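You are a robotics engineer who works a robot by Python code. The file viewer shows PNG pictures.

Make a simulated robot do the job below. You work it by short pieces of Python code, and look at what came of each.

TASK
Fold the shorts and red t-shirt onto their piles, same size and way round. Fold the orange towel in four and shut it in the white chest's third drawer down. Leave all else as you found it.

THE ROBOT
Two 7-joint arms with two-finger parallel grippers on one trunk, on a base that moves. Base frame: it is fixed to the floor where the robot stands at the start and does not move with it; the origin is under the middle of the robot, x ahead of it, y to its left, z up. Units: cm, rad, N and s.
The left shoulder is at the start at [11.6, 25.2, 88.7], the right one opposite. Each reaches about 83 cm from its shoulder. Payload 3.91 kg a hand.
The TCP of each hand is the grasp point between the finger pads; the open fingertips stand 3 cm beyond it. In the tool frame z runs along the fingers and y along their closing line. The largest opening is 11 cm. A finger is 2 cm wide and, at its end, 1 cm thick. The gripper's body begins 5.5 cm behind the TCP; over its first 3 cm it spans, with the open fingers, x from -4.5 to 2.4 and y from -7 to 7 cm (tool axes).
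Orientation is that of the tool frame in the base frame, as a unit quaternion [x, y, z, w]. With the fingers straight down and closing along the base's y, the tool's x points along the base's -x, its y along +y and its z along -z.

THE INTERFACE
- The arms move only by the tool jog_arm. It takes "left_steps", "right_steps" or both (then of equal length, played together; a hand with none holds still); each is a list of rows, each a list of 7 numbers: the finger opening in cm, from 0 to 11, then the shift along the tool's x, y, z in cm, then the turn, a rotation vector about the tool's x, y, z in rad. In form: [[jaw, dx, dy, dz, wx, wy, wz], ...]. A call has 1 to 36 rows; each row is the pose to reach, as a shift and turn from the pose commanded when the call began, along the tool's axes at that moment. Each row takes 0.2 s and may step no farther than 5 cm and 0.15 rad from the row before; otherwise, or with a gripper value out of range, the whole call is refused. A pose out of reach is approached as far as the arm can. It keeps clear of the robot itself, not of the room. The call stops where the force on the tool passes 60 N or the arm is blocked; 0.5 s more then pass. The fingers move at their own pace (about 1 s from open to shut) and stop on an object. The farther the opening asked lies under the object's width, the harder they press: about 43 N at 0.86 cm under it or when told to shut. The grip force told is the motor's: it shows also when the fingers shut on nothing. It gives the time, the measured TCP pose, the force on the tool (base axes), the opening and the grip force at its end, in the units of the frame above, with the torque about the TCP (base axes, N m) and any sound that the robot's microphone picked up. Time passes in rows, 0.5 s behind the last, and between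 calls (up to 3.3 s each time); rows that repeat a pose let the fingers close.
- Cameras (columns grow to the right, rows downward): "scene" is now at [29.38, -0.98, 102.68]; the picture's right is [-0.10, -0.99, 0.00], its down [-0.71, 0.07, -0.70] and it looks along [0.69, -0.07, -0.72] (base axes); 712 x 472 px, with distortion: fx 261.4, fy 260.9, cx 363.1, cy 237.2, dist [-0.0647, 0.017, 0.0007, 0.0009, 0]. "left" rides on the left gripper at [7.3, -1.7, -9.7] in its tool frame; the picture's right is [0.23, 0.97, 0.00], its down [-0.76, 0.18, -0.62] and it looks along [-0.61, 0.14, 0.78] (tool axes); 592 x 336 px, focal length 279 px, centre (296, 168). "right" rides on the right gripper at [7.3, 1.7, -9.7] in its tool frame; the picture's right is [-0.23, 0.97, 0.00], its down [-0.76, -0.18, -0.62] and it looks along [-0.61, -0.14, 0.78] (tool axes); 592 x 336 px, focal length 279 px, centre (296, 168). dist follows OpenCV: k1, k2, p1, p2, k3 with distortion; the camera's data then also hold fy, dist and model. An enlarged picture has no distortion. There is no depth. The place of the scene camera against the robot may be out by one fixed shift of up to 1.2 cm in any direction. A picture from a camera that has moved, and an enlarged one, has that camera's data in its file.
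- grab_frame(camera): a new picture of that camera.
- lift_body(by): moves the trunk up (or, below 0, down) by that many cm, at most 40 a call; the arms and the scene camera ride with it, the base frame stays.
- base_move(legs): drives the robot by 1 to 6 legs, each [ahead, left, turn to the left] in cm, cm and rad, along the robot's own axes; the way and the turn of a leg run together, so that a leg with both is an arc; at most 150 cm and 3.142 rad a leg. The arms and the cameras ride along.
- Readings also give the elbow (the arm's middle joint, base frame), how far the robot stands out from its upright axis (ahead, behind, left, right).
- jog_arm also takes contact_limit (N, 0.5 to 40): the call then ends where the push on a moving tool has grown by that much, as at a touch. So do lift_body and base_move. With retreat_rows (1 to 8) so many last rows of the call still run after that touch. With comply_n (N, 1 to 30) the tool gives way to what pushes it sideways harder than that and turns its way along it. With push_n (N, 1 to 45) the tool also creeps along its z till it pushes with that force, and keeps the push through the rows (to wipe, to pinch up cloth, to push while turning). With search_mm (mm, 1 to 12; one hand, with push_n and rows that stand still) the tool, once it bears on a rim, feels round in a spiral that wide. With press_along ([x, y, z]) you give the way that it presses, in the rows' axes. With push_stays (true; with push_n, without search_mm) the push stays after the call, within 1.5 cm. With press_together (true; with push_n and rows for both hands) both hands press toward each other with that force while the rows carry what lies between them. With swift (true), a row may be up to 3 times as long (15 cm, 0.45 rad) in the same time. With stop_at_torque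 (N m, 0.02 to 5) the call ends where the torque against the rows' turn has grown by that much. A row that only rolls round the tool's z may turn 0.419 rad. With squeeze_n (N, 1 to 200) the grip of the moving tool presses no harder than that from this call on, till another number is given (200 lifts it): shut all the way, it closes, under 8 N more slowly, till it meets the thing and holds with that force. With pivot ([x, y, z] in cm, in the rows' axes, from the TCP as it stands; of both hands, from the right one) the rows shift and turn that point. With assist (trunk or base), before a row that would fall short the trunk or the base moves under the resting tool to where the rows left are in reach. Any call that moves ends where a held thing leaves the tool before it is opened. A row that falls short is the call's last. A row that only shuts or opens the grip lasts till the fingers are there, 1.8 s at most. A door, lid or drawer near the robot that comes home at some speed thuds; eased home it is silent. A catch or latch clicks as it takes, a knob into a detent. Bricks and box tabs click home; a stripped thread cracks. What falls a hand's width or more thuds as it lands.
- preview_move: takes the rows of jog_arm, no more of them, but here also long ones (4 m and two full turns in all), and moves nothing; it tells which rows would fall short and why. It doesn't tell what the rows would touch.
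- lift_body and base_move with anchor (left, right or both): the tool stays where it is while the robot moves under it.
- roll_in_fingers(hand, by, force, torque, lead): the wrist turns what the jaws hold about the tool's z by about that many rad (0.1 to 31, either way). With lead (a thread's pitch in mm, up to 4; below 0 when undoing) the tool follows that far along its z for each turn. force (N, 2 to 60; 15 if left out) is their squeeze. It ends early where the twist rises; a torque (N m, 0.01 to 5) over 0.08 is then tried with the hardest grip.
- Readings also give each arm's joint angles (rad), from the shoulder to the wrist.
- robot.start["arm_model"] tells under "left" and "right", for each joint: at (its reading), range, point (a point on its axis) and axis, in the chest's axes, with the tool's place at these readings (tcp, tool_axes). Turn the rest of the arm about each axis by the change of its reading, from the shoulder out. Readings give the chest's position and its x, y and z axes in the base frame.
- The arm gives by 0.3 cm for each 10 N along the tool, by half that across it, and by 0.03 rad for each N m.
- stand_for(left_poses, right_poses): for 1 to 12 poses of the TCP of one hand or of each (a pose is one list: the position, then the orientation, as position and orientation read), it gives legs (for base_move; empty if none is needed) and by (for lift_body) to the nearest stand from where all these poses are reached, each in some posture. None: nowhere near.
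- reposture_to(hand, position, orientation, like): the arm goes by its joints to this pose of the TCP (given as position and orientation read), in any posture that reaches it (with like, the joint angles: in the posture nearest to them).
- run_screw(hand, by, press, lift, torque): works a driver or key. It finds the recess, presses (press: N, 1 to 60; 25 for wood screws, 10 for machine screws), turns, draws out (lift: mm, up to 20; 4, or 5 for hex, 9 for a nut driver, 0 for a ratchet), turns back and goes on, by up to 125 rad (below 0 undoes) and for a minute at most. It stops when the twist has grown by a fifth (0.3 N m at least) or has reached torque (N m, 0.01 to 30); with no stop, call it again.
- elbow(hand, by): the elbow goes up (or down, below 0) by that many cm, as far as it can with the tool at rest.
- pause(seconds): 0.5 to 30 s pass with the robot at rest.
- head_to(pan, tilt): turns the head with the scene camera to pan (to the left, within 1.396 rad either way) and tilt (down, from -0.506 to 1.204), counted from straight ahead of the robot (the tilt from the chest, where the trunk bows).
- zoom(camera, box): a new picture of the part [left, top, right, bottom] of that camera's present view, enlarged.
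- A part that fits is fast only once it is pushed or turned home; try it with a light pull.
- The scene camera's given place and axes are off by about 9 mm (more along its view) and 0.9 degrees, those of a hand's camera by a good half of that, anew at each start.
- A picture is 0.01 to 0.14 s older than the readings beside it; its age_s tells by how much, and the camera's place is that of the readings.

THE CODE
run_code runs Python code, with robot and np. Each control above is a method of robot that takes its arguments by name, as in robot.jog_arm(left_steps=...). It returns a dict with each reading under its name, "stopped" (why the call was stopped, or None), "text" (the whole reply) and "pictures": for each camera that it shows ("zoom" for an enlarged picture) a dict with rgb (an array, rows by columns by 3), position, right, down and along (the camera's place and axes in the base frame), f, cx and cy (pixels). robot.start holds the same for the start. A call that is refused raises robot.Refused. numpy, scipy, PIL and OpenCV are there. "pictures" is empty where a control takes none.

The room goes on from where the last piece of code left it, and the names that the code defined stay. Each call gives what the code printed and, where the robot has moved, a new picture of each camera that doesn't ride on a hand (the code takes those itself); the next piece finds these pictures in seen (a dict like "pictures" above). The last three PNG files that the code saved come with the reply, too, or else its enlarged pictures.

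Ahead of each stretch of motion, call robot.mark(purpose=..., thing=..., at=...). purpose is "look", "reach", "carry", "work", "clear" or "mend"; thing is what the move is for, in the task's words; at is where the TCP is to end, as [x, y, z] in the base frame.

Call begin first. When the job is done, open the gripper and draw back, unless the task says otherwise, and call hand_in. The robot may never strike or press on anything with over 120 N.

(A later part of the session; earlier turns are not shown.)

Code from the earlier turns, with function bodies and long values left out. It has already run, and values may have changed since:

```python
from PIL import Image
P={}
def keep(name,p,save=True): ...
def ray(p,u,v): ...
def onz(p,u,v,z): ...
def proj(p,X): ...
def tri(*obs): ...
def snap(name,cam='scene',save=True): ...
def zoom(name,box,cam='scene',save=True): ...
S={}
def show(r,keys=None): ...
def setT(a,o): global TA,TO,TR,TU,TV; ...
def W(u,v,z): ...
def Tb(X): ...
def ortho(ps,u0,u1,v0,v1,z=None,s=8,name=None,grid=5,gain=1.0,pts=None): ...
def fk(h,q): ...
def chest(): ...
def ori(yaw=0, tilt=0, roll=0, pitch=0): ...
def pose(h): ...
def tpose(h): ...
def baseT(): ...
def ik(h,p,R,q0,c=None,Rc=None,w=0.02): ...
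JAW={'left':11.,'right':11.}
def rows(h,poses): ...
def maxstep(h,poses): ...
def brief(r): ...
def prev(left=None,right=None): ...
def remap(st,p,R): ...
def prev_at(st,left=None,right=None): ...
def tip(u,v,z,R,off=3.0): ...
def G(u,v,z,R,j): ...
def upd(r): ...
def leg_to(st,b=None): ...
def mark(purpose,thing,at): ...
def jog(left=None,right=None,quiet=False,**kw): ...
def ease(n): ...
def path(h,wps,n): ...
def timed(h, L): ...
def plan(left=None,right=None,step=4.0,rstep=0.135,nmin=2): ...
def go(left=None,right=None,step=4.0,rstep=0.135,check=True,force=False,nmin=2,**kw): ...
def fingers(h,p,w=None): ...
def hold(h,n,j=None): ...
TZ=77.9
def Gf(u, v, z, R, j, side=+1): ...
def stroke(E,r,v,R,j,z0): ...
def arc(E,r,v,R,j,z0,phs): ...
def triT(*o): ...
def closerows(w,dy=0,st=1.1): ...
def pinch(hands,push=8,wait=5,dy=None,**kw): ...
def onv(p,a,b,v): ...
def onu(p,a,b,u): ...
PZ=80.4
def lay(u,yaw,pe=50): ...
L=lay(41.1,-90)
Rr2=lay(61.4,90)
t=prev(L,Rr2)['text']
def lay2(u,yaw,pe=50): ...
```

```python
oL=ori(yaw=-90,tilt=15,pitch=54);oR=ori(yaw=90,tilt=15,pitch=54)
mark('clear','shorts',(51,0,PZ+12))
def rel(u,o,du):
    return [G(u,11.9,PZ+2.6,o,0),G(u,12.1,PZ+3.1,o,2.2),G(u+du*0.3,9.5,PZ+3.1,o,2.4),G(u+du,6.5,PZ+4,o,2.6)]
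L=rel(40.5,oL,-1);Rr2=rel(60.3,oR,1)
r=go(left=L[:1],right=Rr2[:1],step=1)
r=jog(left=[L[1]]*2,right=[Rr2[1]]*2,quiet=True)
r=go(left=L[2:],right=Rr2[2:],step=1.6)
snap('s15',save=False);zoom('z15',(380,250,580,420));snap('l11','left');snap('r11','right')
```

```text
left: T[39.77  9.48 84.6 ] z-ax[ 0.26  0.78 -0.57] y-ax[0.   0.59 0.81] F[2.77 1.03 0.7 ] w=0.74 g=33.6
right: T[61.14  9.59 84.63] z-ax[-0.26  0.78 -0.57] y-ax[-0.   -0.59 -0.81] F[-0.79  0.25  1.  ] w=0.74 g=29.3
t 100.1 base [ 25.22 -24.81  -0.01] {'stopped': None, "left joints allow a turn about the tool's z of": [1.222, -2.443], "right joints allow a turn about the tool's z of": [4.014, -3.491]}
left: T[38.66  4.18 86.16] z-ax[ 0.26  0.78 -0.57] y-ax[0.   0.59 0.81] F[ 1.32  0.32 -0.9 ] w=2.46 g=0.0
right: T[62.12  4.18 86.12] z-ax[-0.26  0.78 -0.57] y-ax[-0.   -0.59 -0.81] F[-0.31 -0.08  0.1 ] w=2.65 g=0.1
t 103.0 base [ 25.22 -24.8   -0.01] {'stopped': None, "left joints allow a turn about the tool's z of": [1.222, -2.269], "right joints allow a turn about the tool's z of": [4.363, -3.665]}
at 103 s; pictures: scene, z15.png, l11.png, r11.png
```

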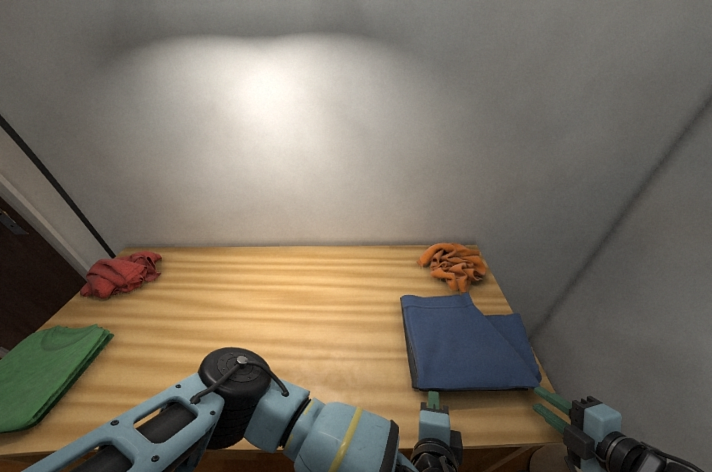

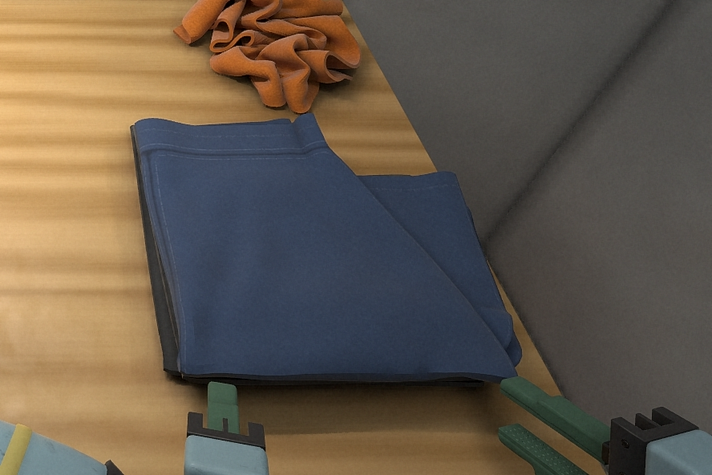

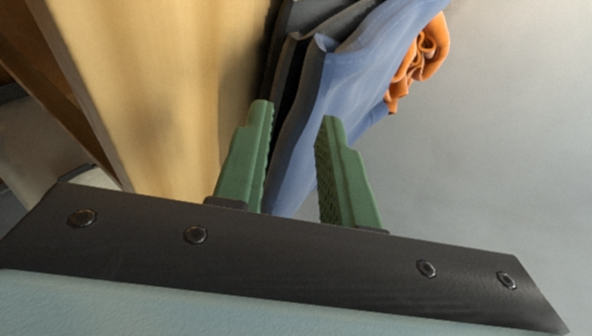

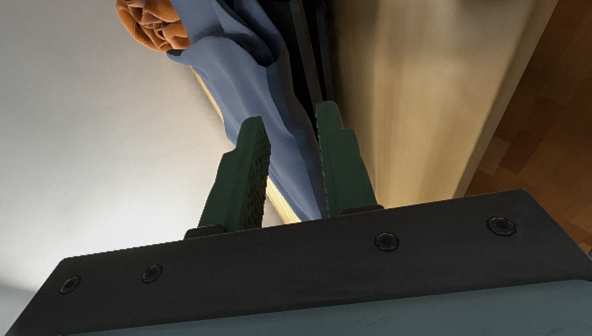

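```python
s5=P['s5']
print([Tb(onz(s5,*q,0))[:2] for q in [(97,350),(60,336),(0,385),(78,340)]])
print(triT((s5,120,203),(P['s7'],168,206)),triT((s5,85,206),(P['s7'],129,210)))
Image.fromarray(P['z_red2']['rgb']).save('a.png')
Image.fromarray(s5['rgb'][:,:260]).resize((780,1416),Image.LANCZOS).save('b.png')
```

```text
[array([-161.14,   50.3 ]), array([-194.61,   60.05]), array([-196.75,   30.32]), array([-179.77,   57.15])]
(array([-91.86,  52.44,  99.65]), [0.33, 0.33]) (array([-95.95,  43.08, 103.33]), [0.21, 0.21])
at 103 s; pictures: a.png, b.png
```

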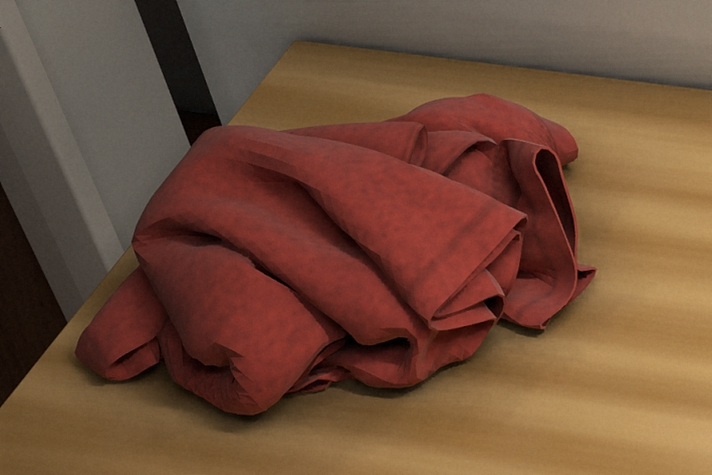

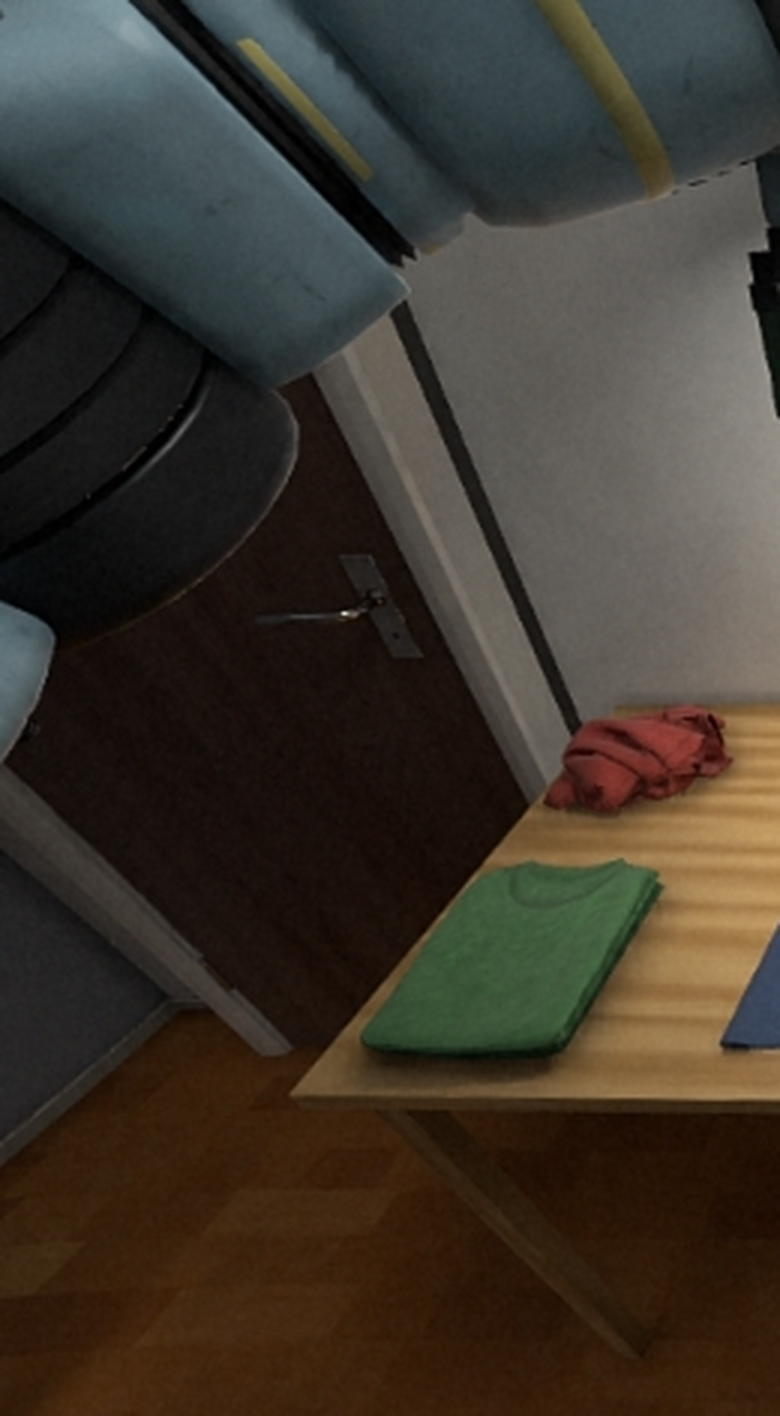

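```python
mark('reach','red t-shirt',(-52,40,TZ+20))
b=baseT()
r=go(left=[G(b[0]+8,3,TZ+13,ori(yaw=-80,tilt=15,pitch=40),4),G(b[0]-30,6,TZ+13,ori(yaw=-15,tilt=15),7)],right=[G(b[0]+37,3,TZ+13,ori(yaw=80,tilt=15,pitch=40),4),G(b[0]+32,6,TZ+14,ori(yaw=25,tilt=15),7)],step=4.5)
if r:
    r=brief(robot.base_move(legs=[leg_to((-27,-18,np.radians(0)))]))
    upd(robot.head_to(pan=0.3,tilt=0.66))
    snap('s16',save=False)
    print(proj(P['s16'],W(-58,50,82)))
```

```text
PREVIEW: left hand would fall short: row 12 (row 12: joint 4 at its end (1 is at the shoulder); short by 2.5 cm and 0.07 rad; another posture of the arm reaches the last pose; with assist the robot looks for a place from which the rows are in reach)
at 103 s; pictures: scene
```

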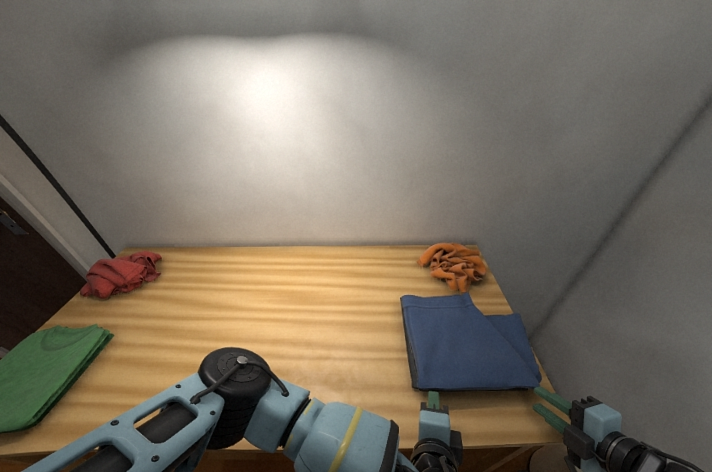

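```python
b=baseT()
r=go(left=[G(b[0]+8,6,TZ+11,ori(yaw=-80,tilt=15,pitch=35),4),G(b[0]-33,11,TZ+11,ori(yaw=-15,tilt=10),7)],right=[G(b[0]+37,5,TZ+12,ori(yaw=80,tilt=15,pitch=35),4),G(b[0]+34,10,TZ+12,ori(yaw=25,tilt=10),7)],step=4.5)
if r:
    r=brief(robot.base_move(legs=[leg_to((-27,-19,np.radians(0)))]))
    upd(robot.head_to(pan=0.3,tilt=0.66))
    snap('s16',save=False)
    c=proj(P['s16'],W(-58,50,82))[0];print(c)
    zoom('z16',(c[0]-55,c[1]-37,c[0]+55,c[1]+37))
```

```text
left: T[-7.84 10.73 92.  ] z-ax[ 0.05  0.17 -0.98] y-ax[-0.96  0.26  0.  ] F[0.73 0.46 0.  ] w=6.86 g=0.0
right: T[59.42  9.48 92.84] z-ax[-0.07  0.16 -0.98] y-ax[-0.91 -0.42 -0.  ] F[-0.4   0.02  0.3 ] w=6.86 g=0.1
t 106.6 base [ 25.22 -24.81  -0.01] {'stopped': None, "left joints allow a turn about the tool's z of": [3.665, -2.443], "right joints allow a turn about the tool's z of": [3.142, -3.316]}
left: T[-59.84  16.26  91.98] z-ax[ 0.05  0.17 -0.98] y-ax[-0.97  0.26  0.  ] F[ 0.31  0.08 -0.2 ] w=6.86 g=0.0
right: T[ 7.41 15.22 92.85] z-ax[-0.07  0.16 -0.98] y-ax[-0.91 -0.42 -0.  ] F[-0.42 -0.27  0.3 ] w=6.86 g=0.1
t 111.8 base [-26.74 -19.41  -0.  ] {'stopped': None}
[334.54 266.06]
at 113 s; pictures: scene, z16.png
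```

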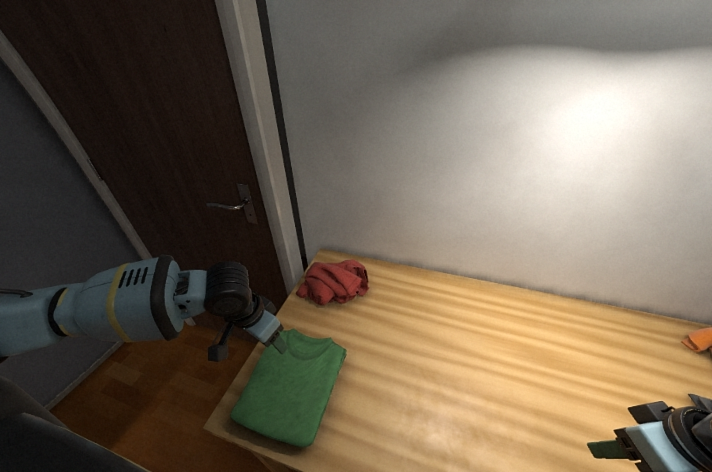

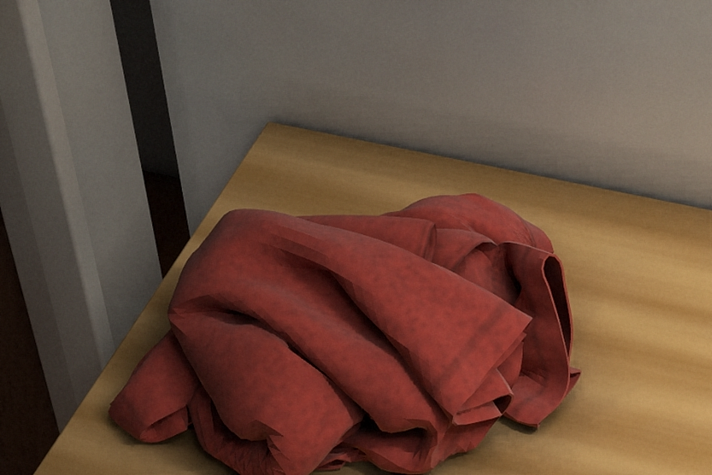

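```python
zoom('z16',(285,245,385,312),save=False);zoom('z_green3',(215,315,365,460),save=False);snap('l_green','left',False)
r=go(left=[G(-54,42,TZ+19,ori(yaw=5,tilt=14),7)])
if r:
    snap('l12','left');zoom('z17',(130,0,470,200),'left')
    Image.fromarray(P['z16']['rgb']).save('z16.png')
```

```text
left: T[-53.9   41.26  99.87] z-ax[-0.02  0.24 -0.97] y-ax[-1.   -0.08 -0.  ] F[ 0.7  -0.04 -0.7 ] w=6.86 g=0.1
right: T[ 7.35 15.22 92.85] z-ax[-0.07  0.16 -0.98] y-ax[-0.91 -0.42 -0.  ] F[-0.51 -0.07  0.3 ] w=6.86 g=0.1
t 115.3 base [-26.76 -19.42  -0.  ] {'stopped': None, "left joints allow a turn about the tool's z of": [3.665, -3.316]}
at 115 s; pictures: scene, l12.png, z17.png, z16.png
```

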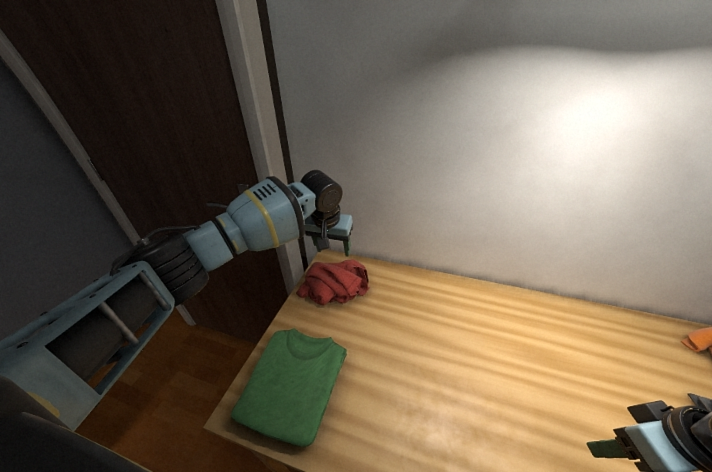

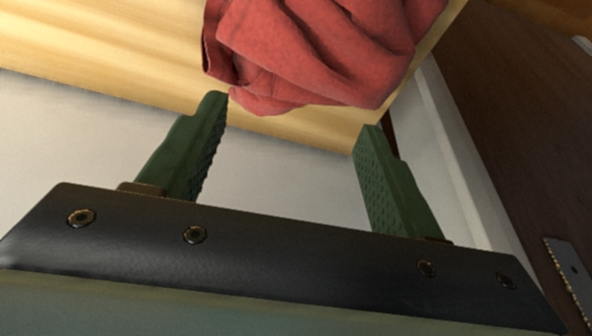

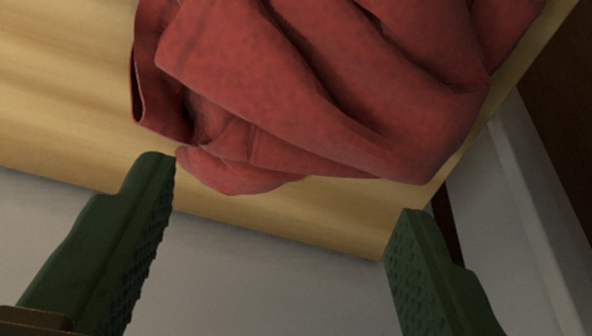

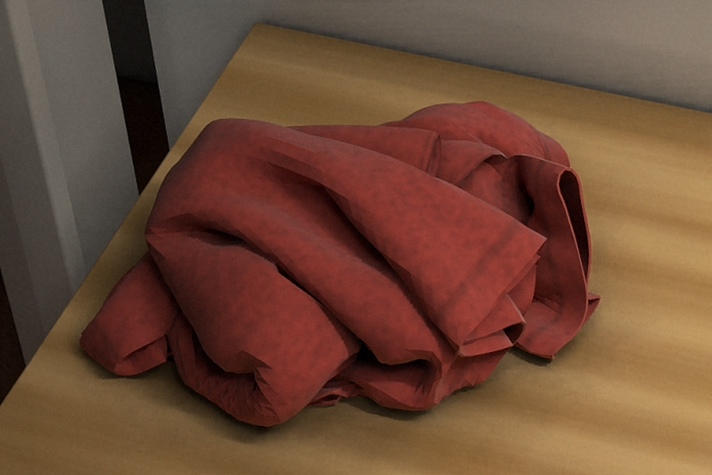

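```python
zoom('z18',(338,260,382,302));zoom('z19',(185,0,305,110),'left')
for n in ['z18','z19']:
    a=P[n]['rgb'].astype(float);Image.fromarray(np.clip(255*(a/255*1.3)**0.8,0,255).astype(np.uint8)).resize((int(a.shape[1]*1.5),int(a.shape[0]*1.5)),Image.LANCZOS).save(n+'.png');print(a.shape)
print('corner',triT((P['z16'],545,238),(P['z17'],156,64)),triT((P['z16'],545,238),(P['z_red'],505,191)))
print('other end',triT((P['z16'],460,346),(P['z_red'],428,263)))
print('right loop top',triT((P['z16'],568,168),(P['z17'],136,121)),'pt',triT((P['z16'],599,296),(P['z_red'],570,236)))
```

```text
(475, 712, 3)
(336, 592, 3)
corner (array([-47.2 ,  46.79,  82.68]), [0.27, 0.27]) (array([-47.26,  46.51,  82.67]), [0.03, 0.03])
other end (array([-48.79,  39.48,  82.79]), [0.1, 0.1])
right loop top (array([-46.82,  48.9 ,  85.23]), [0.23, 0.23]) pt (array([-44.94,  47.61,  78.38]), [0.06, 0.06])
at 115 s; pictures: z18.png, z19.png
```

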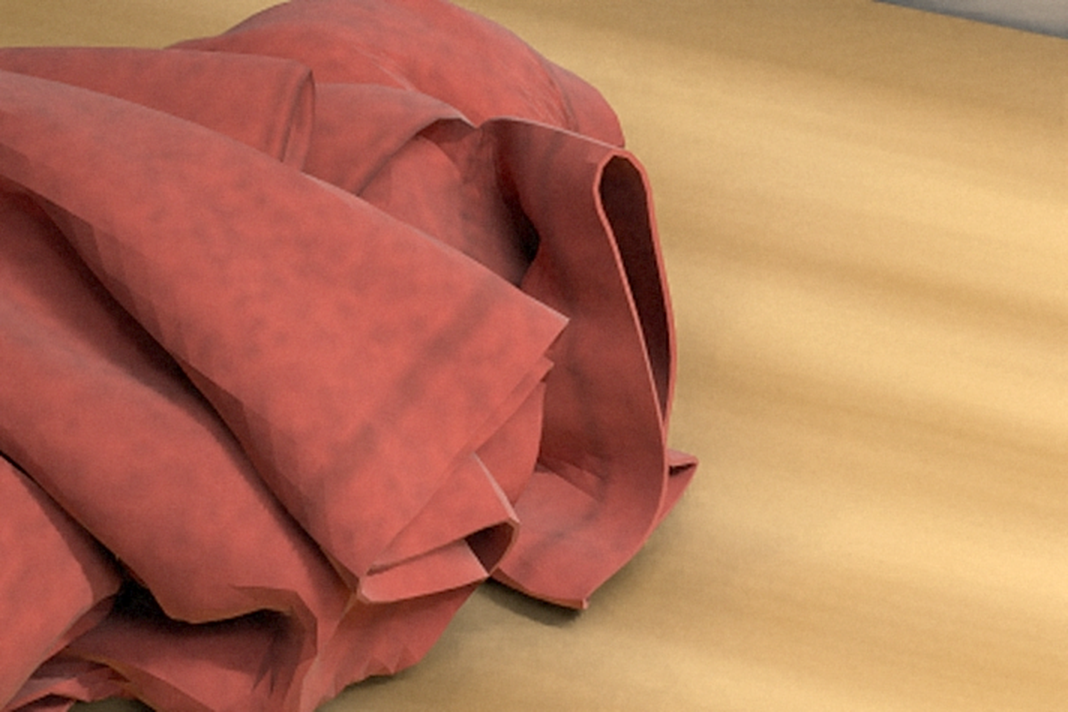

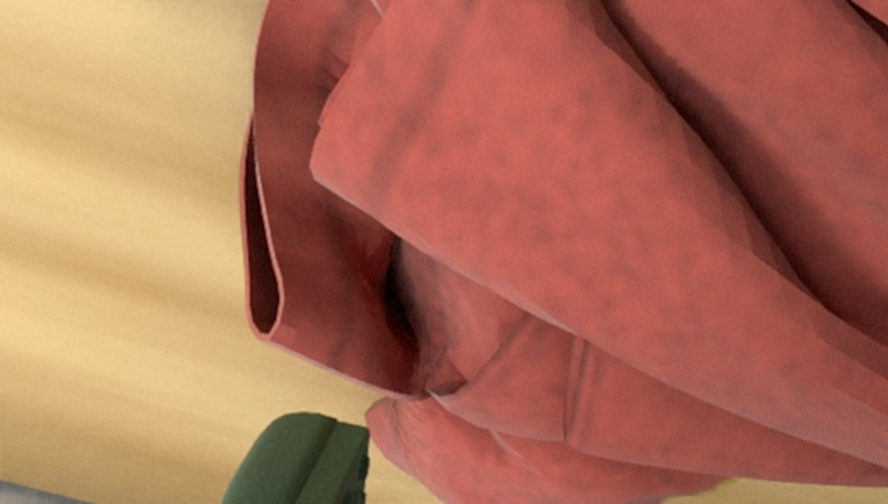

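```python
z18,z19=P['z18'],P['z19']
k=1/1.5
print('corner',triT((z18,620*k,152*k),(z19,262*k,337*k)))
print('inner',triT((z18,482*k,125*k),(z19,425*k,395*k)))
print('seam',triT((z18,312*k,72*k),(z19,565*k,440*k)))
print('hem fold',triT((z18,567*k,320*k),(z19,313*k,178*k)))
print('loop low',triT((z18,664*k,420*k),(z19,252*k,118*k)))
z=P['z16'];print('table corner',triT((z,260,23),(P['z17'],380,261)),Tb(onz(P['z17'],380,261,TZ)),Tb(onz(z,260,23,TZ)))
```

```text
corner (array([-46.85,  49.12,  85.03]), [0.29, 0.29])
inner (array([-50.14,  50.75,  83.28]), [0.31, 0.31])
seam (array([-53.36,  49.98,  84.45]), [0.29, 0.29])
hem fold (array([-47.17,  46.92,  82.53]), [0.3, 0.3])
loop low (array([-45.35,  47.59,  79.75]), [0.4, 0.4])
table corner (array([-95.62, 110.44,  31.56]), [0.26, 0.26]) [-68.55  62.6   77.9 ] [-68.68  61.52  77.9 ]
at 115 s; pictures: none, as the robot has not moved
```

```python
mark('reach','red t-shirt',(-47.5,49.5,85.5))
r=brief(robot.lift_body(by=-13,anchor='both'))
print(Tb(S['chest position']),S['chest axes'],S['stands out'])
Rs=ori(yaw=58,tilt=28,pitch=6)
g=np.array([-48.0,49.5,82.6])
pre=g-5.5*Rs[:,2]
print(prev(left=[G(*pre,Rs,3.0),G(*g,Rs,3.0)])['text'])
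r=go(left=[G(*pre,Rs,3.0)],step=3)
if r: snap('l13','left');snap('s17',save=False)
```

```text
left: T[-53.9   41.24  99.89] z-ax[-0.02  0.24 -0.97] y-ax[-1.   -0.08  0.  ] F[ 0.72  0.26 -0.6 ] w=6.86 g=0.1
right: T[ 7.38 15.17 92.97] z-ax[-0.07  0.16 -0.98] y-ax[-0.91 -0.42 -0.  ] F[-0.31 -0.18  0.2 ] w=6.86 g=0.1
t 117.9 base [-26.76 -19.41  -0.  ] {'stopped': None}
[-26.83 -14.5  112.65] [[-0.0531, 0.8775, -0.4766], [-0.9982, -0.0604, 0.0], [-0.0288, 0.4757, 0.8791]] [64.0, 30.0, 52.0, 64.0]
every row is in reach
left: T[-44.58  46.62  89.8 ] z-ax[-0.4   0.34 -0.85] y-ax[-0.52 -0.85 -0.09] F[ 1.41  0.11 -0.1 ] w=2.96 g=0.1
right: T[ 7.39 15.18 92.88] z-ax[-0.08  0.16 -0.98] y-ax[-0.91 -0.42  0.  ] F[-0.3   0.02  0.1 ] w=6.86 g=0.0
t 120.3 base [-26.76 -19.41  -0.  ] {'stopped': None, "left joints allow a turn about the tool's z of": [5.061, -1.92]}
at 120 s; pictures: scene, l13.png
```

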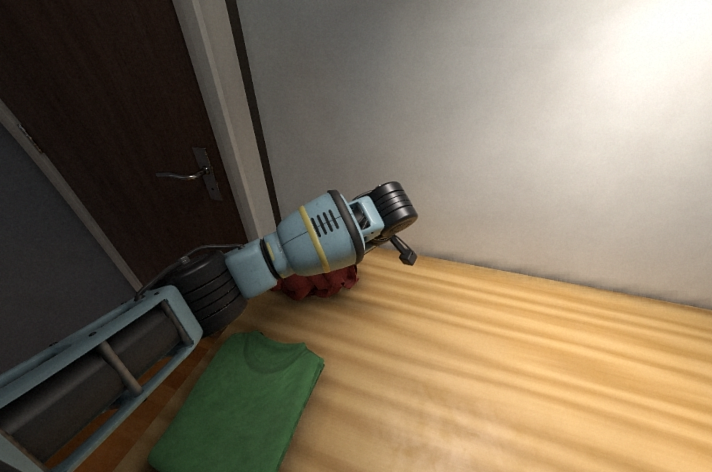

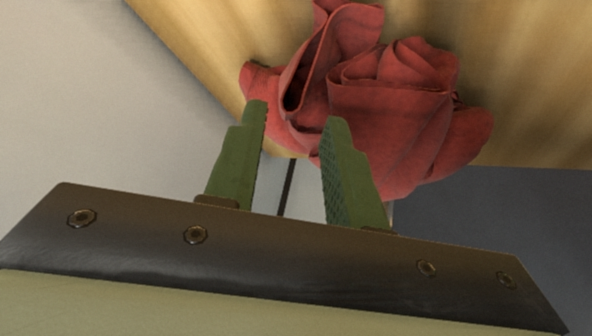

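```python
zoom('z20',(220,0,420,180),'left')
l13=P['l13']
print(triT((l13,287,111),(z19,262*k,337*k)),triT((l13,287,111),(z18,620*k,152*k)))
print('hem fold',triT((l13,327,82),(z19,313*k,178*k)))
for s in(-1,1):
    print(proj(l13,W(*(g+s*1.5*Rs[:,1]))))
```

```text
(array([-46.82,  49.11,  85.37]), [0.08, 0.08]) (array([-46.93,  48.98,  85.07]), [0.21, 0.21])
hem fold (array([-47.1 ,  46.97,  83.05]), [0.05, 0.05])
[[274.3   82.91]]
[[317.42  92.82]]
at 120 s; pictures: z20.png
```

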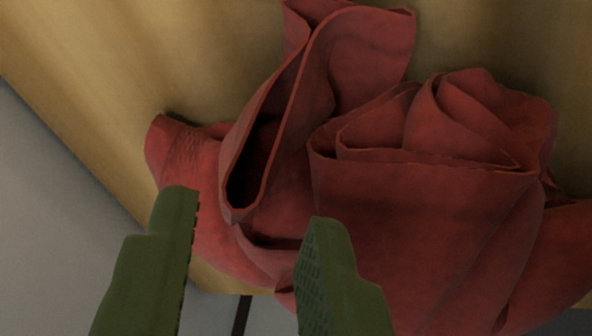

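```python
g=np.array([-48.0,49.4,82.4])
r=go(left=[G(*g,Rs,3.0)],step=1.8)
def shut(hands,n=2):
    r=robot.jog_arm(**{h+'_steps':[[0,0,0,0,0,0,0]]*n for h in hands})
    for h in hands:JAW[h]=0
    return brief(r)
snap('l13','left')
shut(['left']);snap('l14','left')
```

```text
left: T[-46.88  48.42  84.92] z-ax[-0.4   0.34 -0.85] y-ax[-0.53 -0.84 -0.09] F[ 1.4  -0.09 -0.3 ] w=2.96 g=0.1
right: T[ 7.36 15.18 92.89] z-ax[-0.08  0.16 -0.98] y-ax[-0.91 -0.42  0.  ] F[-0.4   0.02  0.3 ] w=6.86 g=0.0
t 121.5 base [-26.76 -19.41  -0.  ] {'stopped': None, "left joints allow a turn about the tool's z of": [5.061, -1.92]}
left: T[-46.88  48.42  84.93] z-ax[-0.4   0.34 -0.85] y-ax[-0.53 -0.84 -0.09] F[ 1.   -0.06 -0.1 ] w=0.23 g=43.2
right: T[ 7.37 15.18 92.88] z-ax[-0.08  0.16 -0.98] y-ax[-0.91 -0.42  0.  ] F[-0.29  0.12  0.2 ] w=6.86 g=0.1
t 122.7 base [-26.76 -19.41  -0.  ] {'stopped': None, "left joints allow a turn about the tool's z of": [5.061, -1.92]}
at 123 s; pictures: scene, l13.png, l14.png
```

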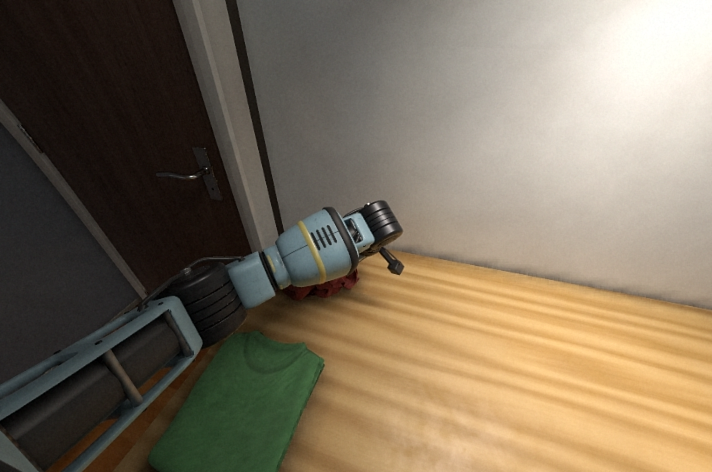

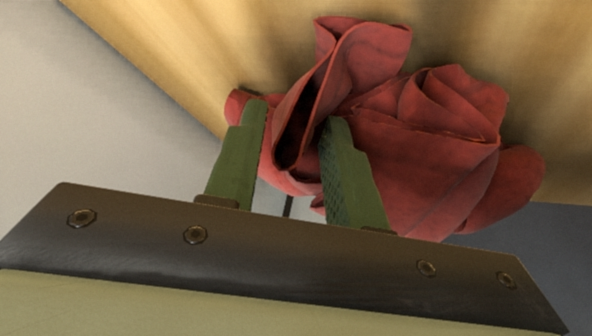

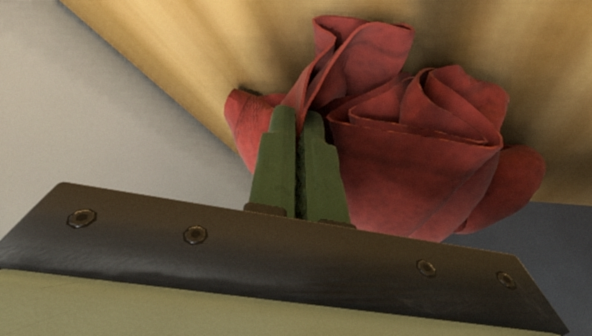

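```python
mark('work','red t-shirt',(-25,30,152))
r=go(left=[G(-42,47,100,ori(yaw=35,tilt=35,pitch=5),0),G(-32,42,120,ori(yaw=-10,tilt=55),0),G(-22,32,138,ori(yaw=-45,tilt=72),0)],step=3.5)
if r:
    snap('s18',save=False)
    r=brief(robot.lift_body(by=13))
    upd(robot.head_to(pan=0,tilt=0.5))
    snap('s18',save=False)
```

```text
left: T[-24.07  30.2  139.09] z-ax[ 0.67  0.67 -0.31] y-ax[-0.71  0.71 -0.01] F[ 1.11  0.13 -1.6 ] w=0.23 g=43.1
right: T[ 7.37 15.18 92.88] z-ax[-0.08  0.16 -0.98] y-ax[-0.91 -0.42  0.  ] F[-0.39  0.12  0.1 ] w=6.86 g=0.1
t 128.0 base [-26.76 -19.41  -0.  ] {'stopped': None, "left joints allow a turn about the tool's z of": [3.665, -2.618]}
left: T[-24.1   30.55 151.76] z-ax[ 0.67  0.67 -0.31] y-ax[-0.71  0.71 -0.01] F[ 0.9   0.04 -1.  ] w=0.23 g=43.2
right: T[  7.36  15.3  105.63] z-ax[-0.07  0.16 -0.98] y-ax[-0.91 -0.42 -0.  ] F[-0.3   0.02  0.3 ] w=6.86 g=0.1
t 130.9 base [-26.76 -19.41  -0.  ] {'stopped': None}
at 133 s; pictures: scene
```

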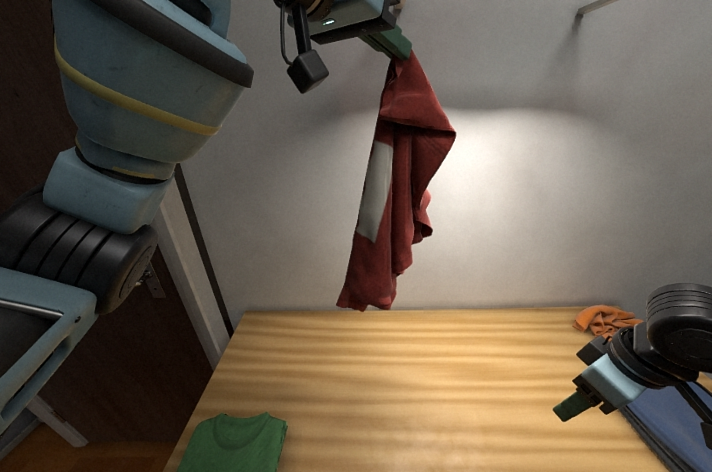

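```python
def bright(n,g=1.3,k=1.0,gam=0.75,name=None):
    a=P[n]['rgb'].astype(float);im=Image.fromarray(np.clip(255*(a/255*g)**gam,0,255).astype(np.uint8))
    if k!=1: im=im.resize((int(a.shape[1]*k),int(a.shape[0]*k)),Image.LANCZOS)
    im.save((name or n)+'.png')
zoom('z21',(300,40,500,180),save=False);bright('z21',k=1.5)
zoom('z22',(300,180,500,320),save=False);bright('z22',k=1.5)
snap('l15','left',False);bright('l15',k=1.5)
print([onv(P['s18'],*q,32.5) for q in [(456,135),(432,232),(337,305),(390,308),(412,262),(380,120)]])
```

```text
[array([-13.39,  32.5 , 140.84]), array([-14.97,  32.5 , 125.05]), array([-32.03,  32.5 , 108.42]), array([-21.28,  32.5 , 107.59]), array([-17.85,  32.5 , 118.87]), array([-24.4 ,  32.5 , 142.75])]
at 133 s; pictures: z21.png, z22.png, l15.png
```

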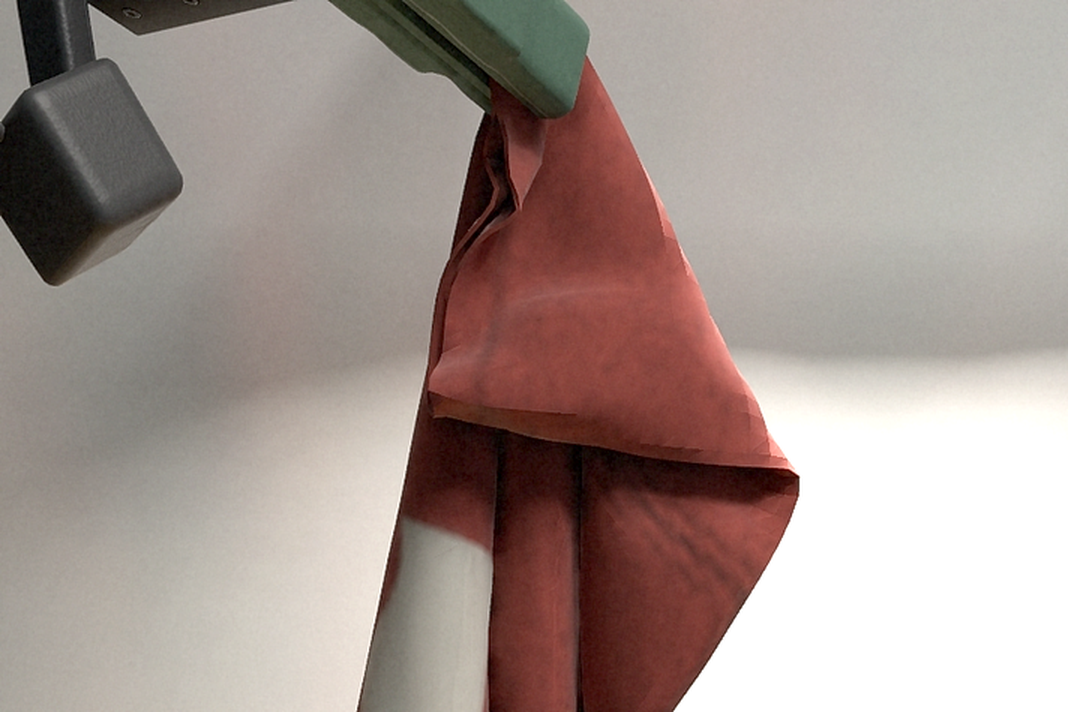

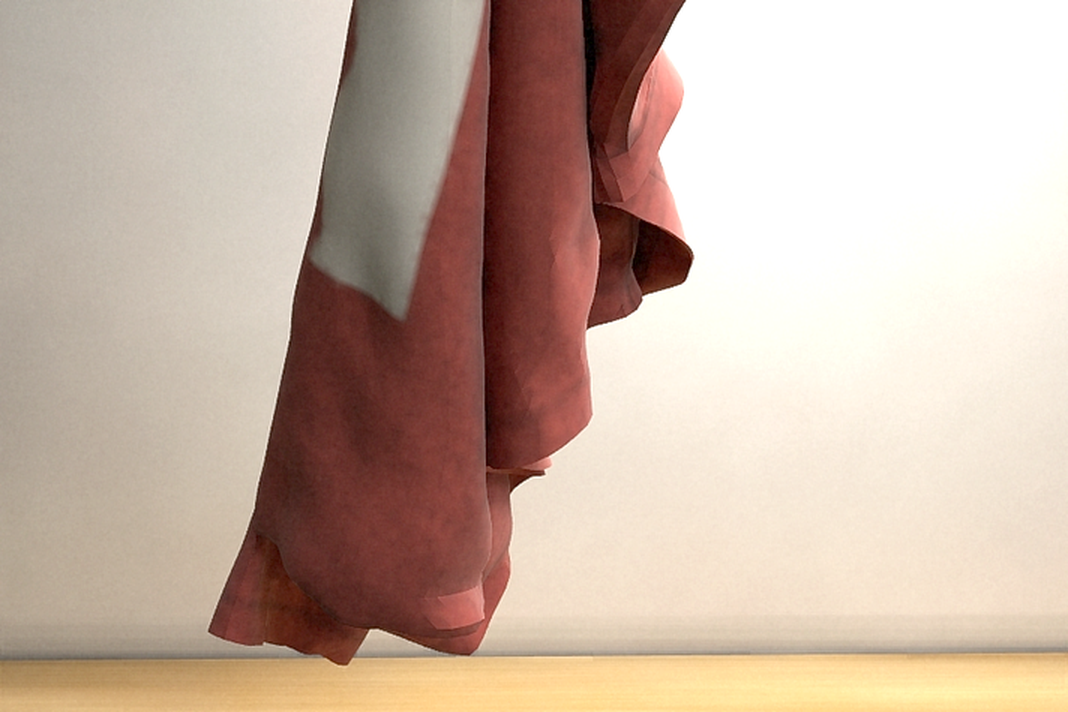

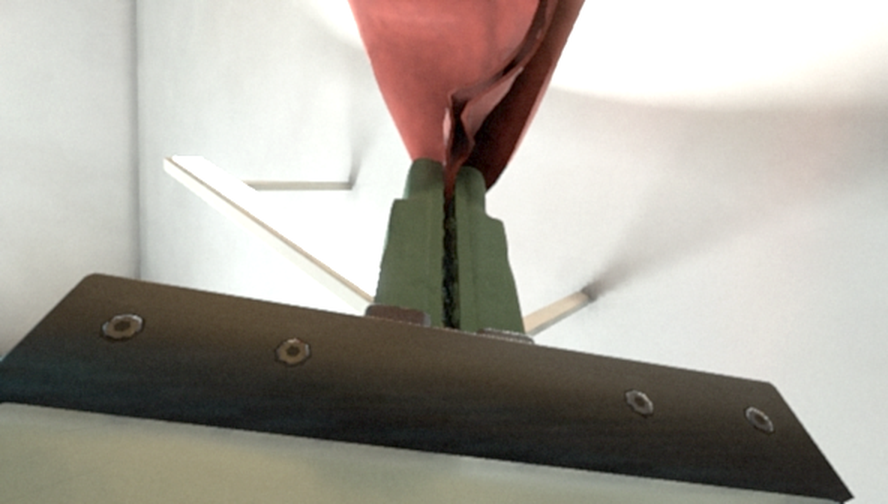

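```python
mark('reach','red t-shirt',(0,28,112))
r=go(right=[G(2,30,109,ori(yaw=88,tilt=66),6)],step=3.5)
zoom('z22',(325,215,445,320),save=False);bright('z22',k=1.5)
snap('r15','right',False);bright('r15',k=1.5)
zoom('z23',(150,0,450,190),'right',save=False);bright('z23',k=1.7)
```

```text
left: T[-24.09  30.27 152.04] z-ax[ 0.67  0.67 -0.31] y-ax[-0.71  0.71 -0.  ] F[ 0.61  0.16 -1.8 ] w=0.23 g=42.9
right: T[  4.6   29.89 110.25] z-ax[-0.91  0.03 -0.41] y-ax[-0.03 -1.    0.  ] F[-0.39  0.12 -0.2 ] w=5.97 g=0.1
t 136.2 base [-26.76 -19.41  -0.  ] {'stopped': None, "right joints allow a turn about the tool's z of": [4.363, -1.745]}
at 136 s; pictures: scene, z22.png, r15.png, z23.png
```

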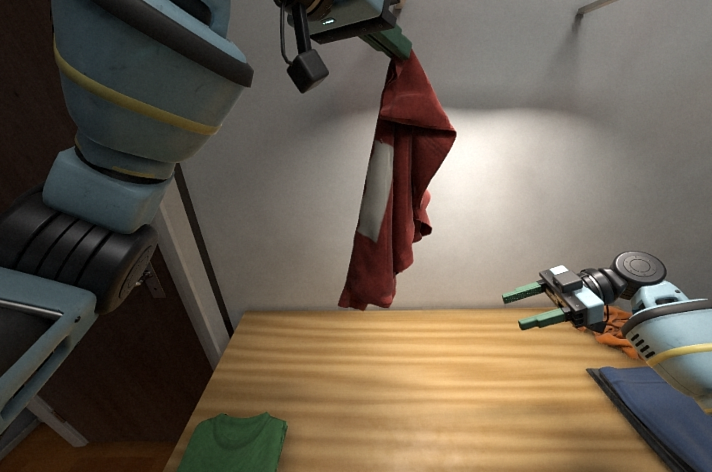

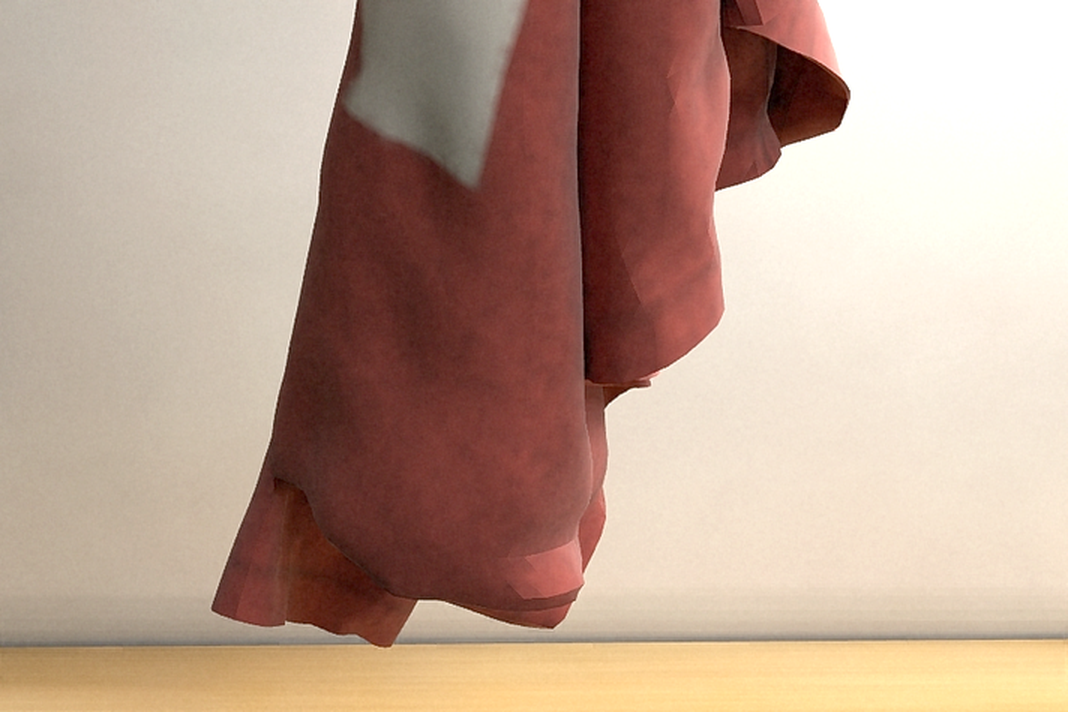

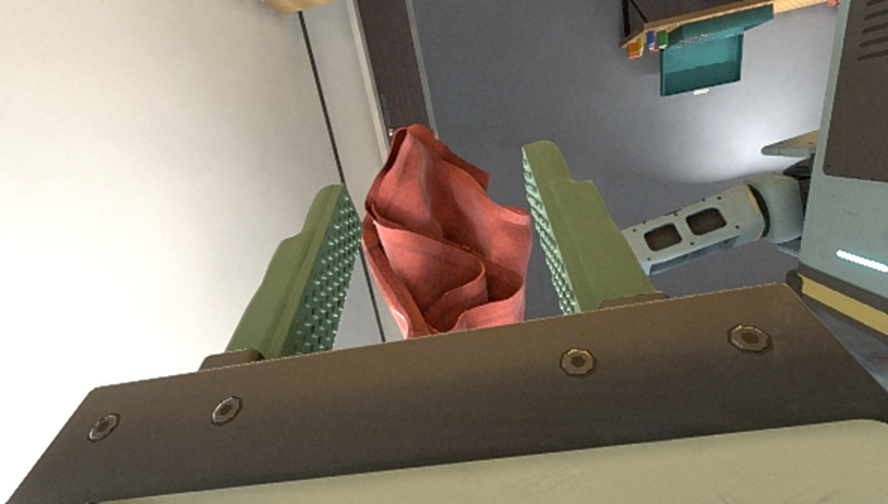

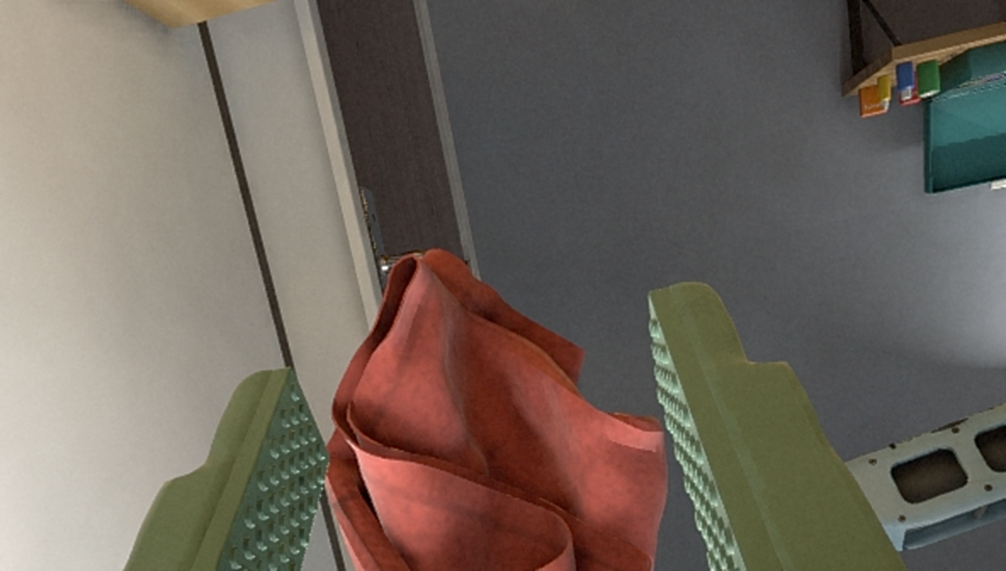

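```python
def flip(n,g=1.3,k=1.5,name=None):
    a=P[n]['rgb'].astype(float)[::-1,::-1];im=Image.fromarray(np.clip(255*(a/255*g)**0.8,0,255).astype(np.uint8))
    im.resize((int(a.shape[1]*k),int(a.shape[0]*k)),Image.LANCZOS).save((name or n)+'.png')
mark('look','red t-shirt',(6,30,126))
r=go(right=[G(4,31,126,ori(yaw=88,tilt=70),9)],step=3.5)
snap('r16','right',False)
zoom('z24',(130,0,470,210),'right',save=False);flip('z24',k=2,g=1.1)
flip('z23',k=2,g=1.1)
```

```text
left: T[-24.1   30.28 152.  ] z-ax[ 0.67  0.67 -0.31] y-ax[-0.71  0.71 -0.01] F[ 1.    0.04 -1.8 ] w=0.23 g=43.6
right: T[  6.89  30.96 126.95] z-ax[-0.94  0.03 -0.34] y-ax[-0.03 -1.    0.01] F[-0.29  0.12 -0.1 ] w=9.01 g=0.1
t 137.9 base [-26.76 -19.41  -0.  ] {'stopped': None, "right joints allow a turn about the tool's z of": [4.189, -2.094]}
at 138 s; pictures: scene, z24.png, z23.png
```

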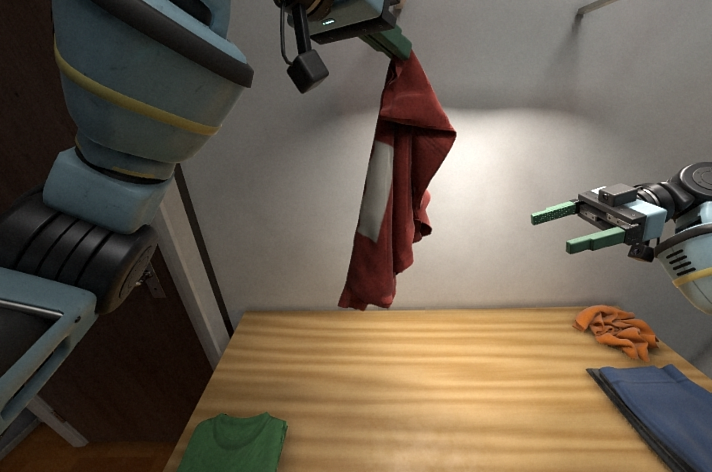

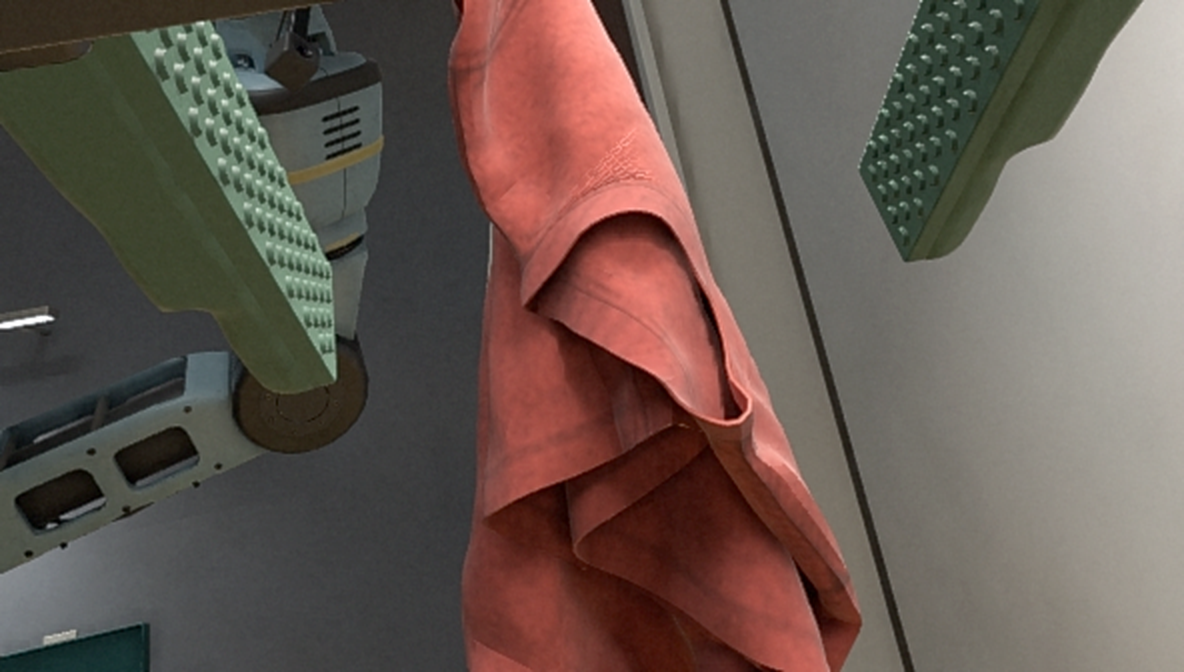

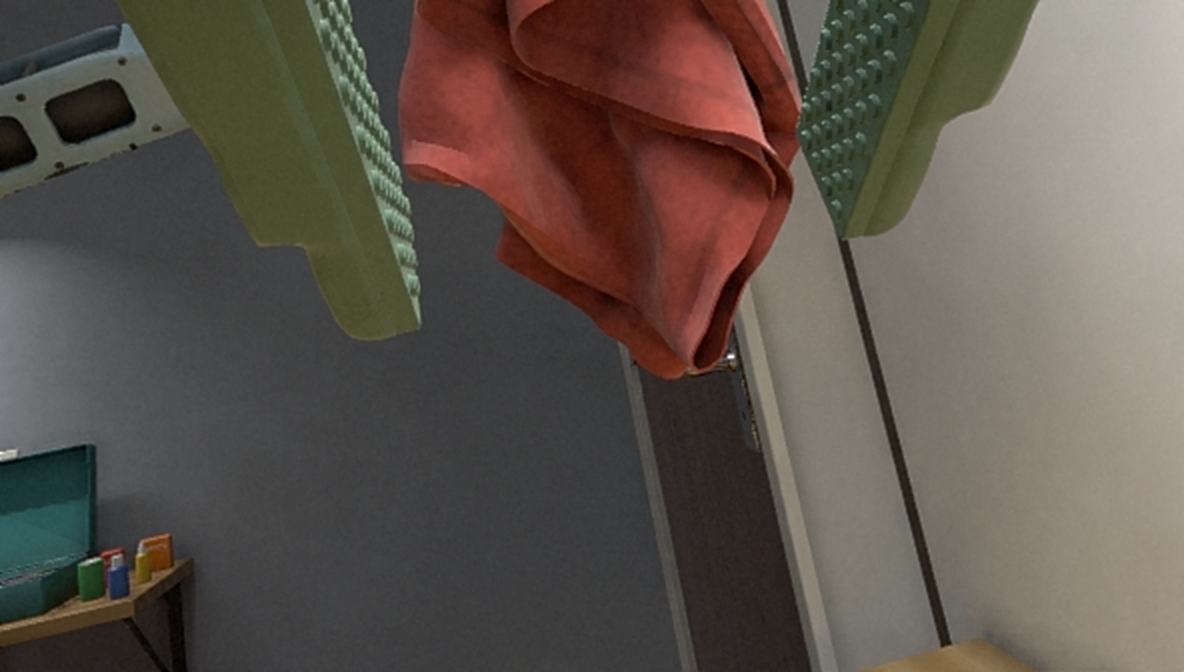

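```python
def uf(n,x,y,k=2):
    h,w=P[n]['rgb'].shape[:2];return (P[n],w-1-x/k,h-1-y/k)
z22=P['z22'];k=1/1.5
A={'a(210,610)':(212,610),'b(390,645)':(390,645),'c(555,627)':(555,627),'d(583,590)':(583,590),'e(722,315)':(722,315),'f(650,383)':(650,383),'g(850,95)':(850,95),'h(780,160)':(780,160)}
B={'1':uf('z23',500,258),'2':uf('z23',665,378),'3':uf('z23',700,372),'4':uf('z23',405,175),'5':uf('z23',785,170),'6':uf('z24',485,517),'7':uf('z24',575,555),'8':uf('z24',740,424),'9':uf('z24',860,620),'10':uf('z24',525,303),'11':uf('z24',690,425)}
for a,q in A.items():
    res=sorted([(triT((z22,q[0]*k,q[1]*k),b)[1][0],n,triT((z22,q[0]*k,q[1]*k),b)[0]) for n,b in B.items()],key=lambda x:x[0])[:3]
    print(a,res)
print('9',triT(uf('z24',860,620),uf('z23',803,125)),'7',triT(uf('z24',575,555),uf('z23',512,35)))
```

```text
a(210,610) [(0.04, '2', array([-32.46,  36.45, 104.51])), (0.21, '1', array([-31.52,  29.53, 111.4 ])), (0.53, '3', array([-32.54,  37.81, 104.01]))]
b(390,645) [(0.3, '2', array([-26.56,  35.19, 104.65])), (0.48, '1', array([-26.58,  29.17, 110.81])), (0.8, '3', array([-26.5 ,  36.34, 104.22]))]
c(555,627) [(0.05, '1', array([-22.03,  29.3 , 110.75])), (0.17, '2', array([-21.33,  34.61, 105.33])), (0.27, '3', array([-21.2 ,  35.63, 104.95]))]
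d(583,590) [(0.08, '4', array([-21.77,  26.39, 114.63])), (0.36, '3', array([-20.33,  35.88, 105.46])), (0.48, '1', array([-21.27,  29.63, 111.08]))]
e(722,315) [(0.28, '7', array([-17.86,  31.19, 119.48])), (0.3, '6', array([-18.56,  28.19, 121.48])), (0.63, '9', array([-15.95,  40.02, 114.6 ]))]
f(650,383) [(0.11, '5', array([-18.01,  39.79, 111.44])), (0.45, '6', array([-20.38,  27.7 , 120.75])), (0.55, '7', array([-19.81,  30.82, 118.58]))]
g(850,95) [(0.31, '8', array([-13.51,  37.4 , 122.79])), (0.53, '11', array([-13.96,  35.85, 123.32])), (0.88, '10', array([-15.57,  30.49, 127.61]))]
h(780,160) [(0.44, '11', array([-15.73,  35.76, 122.42])), (0.71, '8', array([-15.31,  37.38, 121.83])), (1.76, '10', array([-17.12,  30.14, 127.04]))]
9 (array([-21.89,  42.38, 113.64]), [0.05, 0.05]) 7 (array([-20.26,  31.22, 118.96]), [0.05, 0.05])
at 138 s; pictures: none, as the robot has not moved
```

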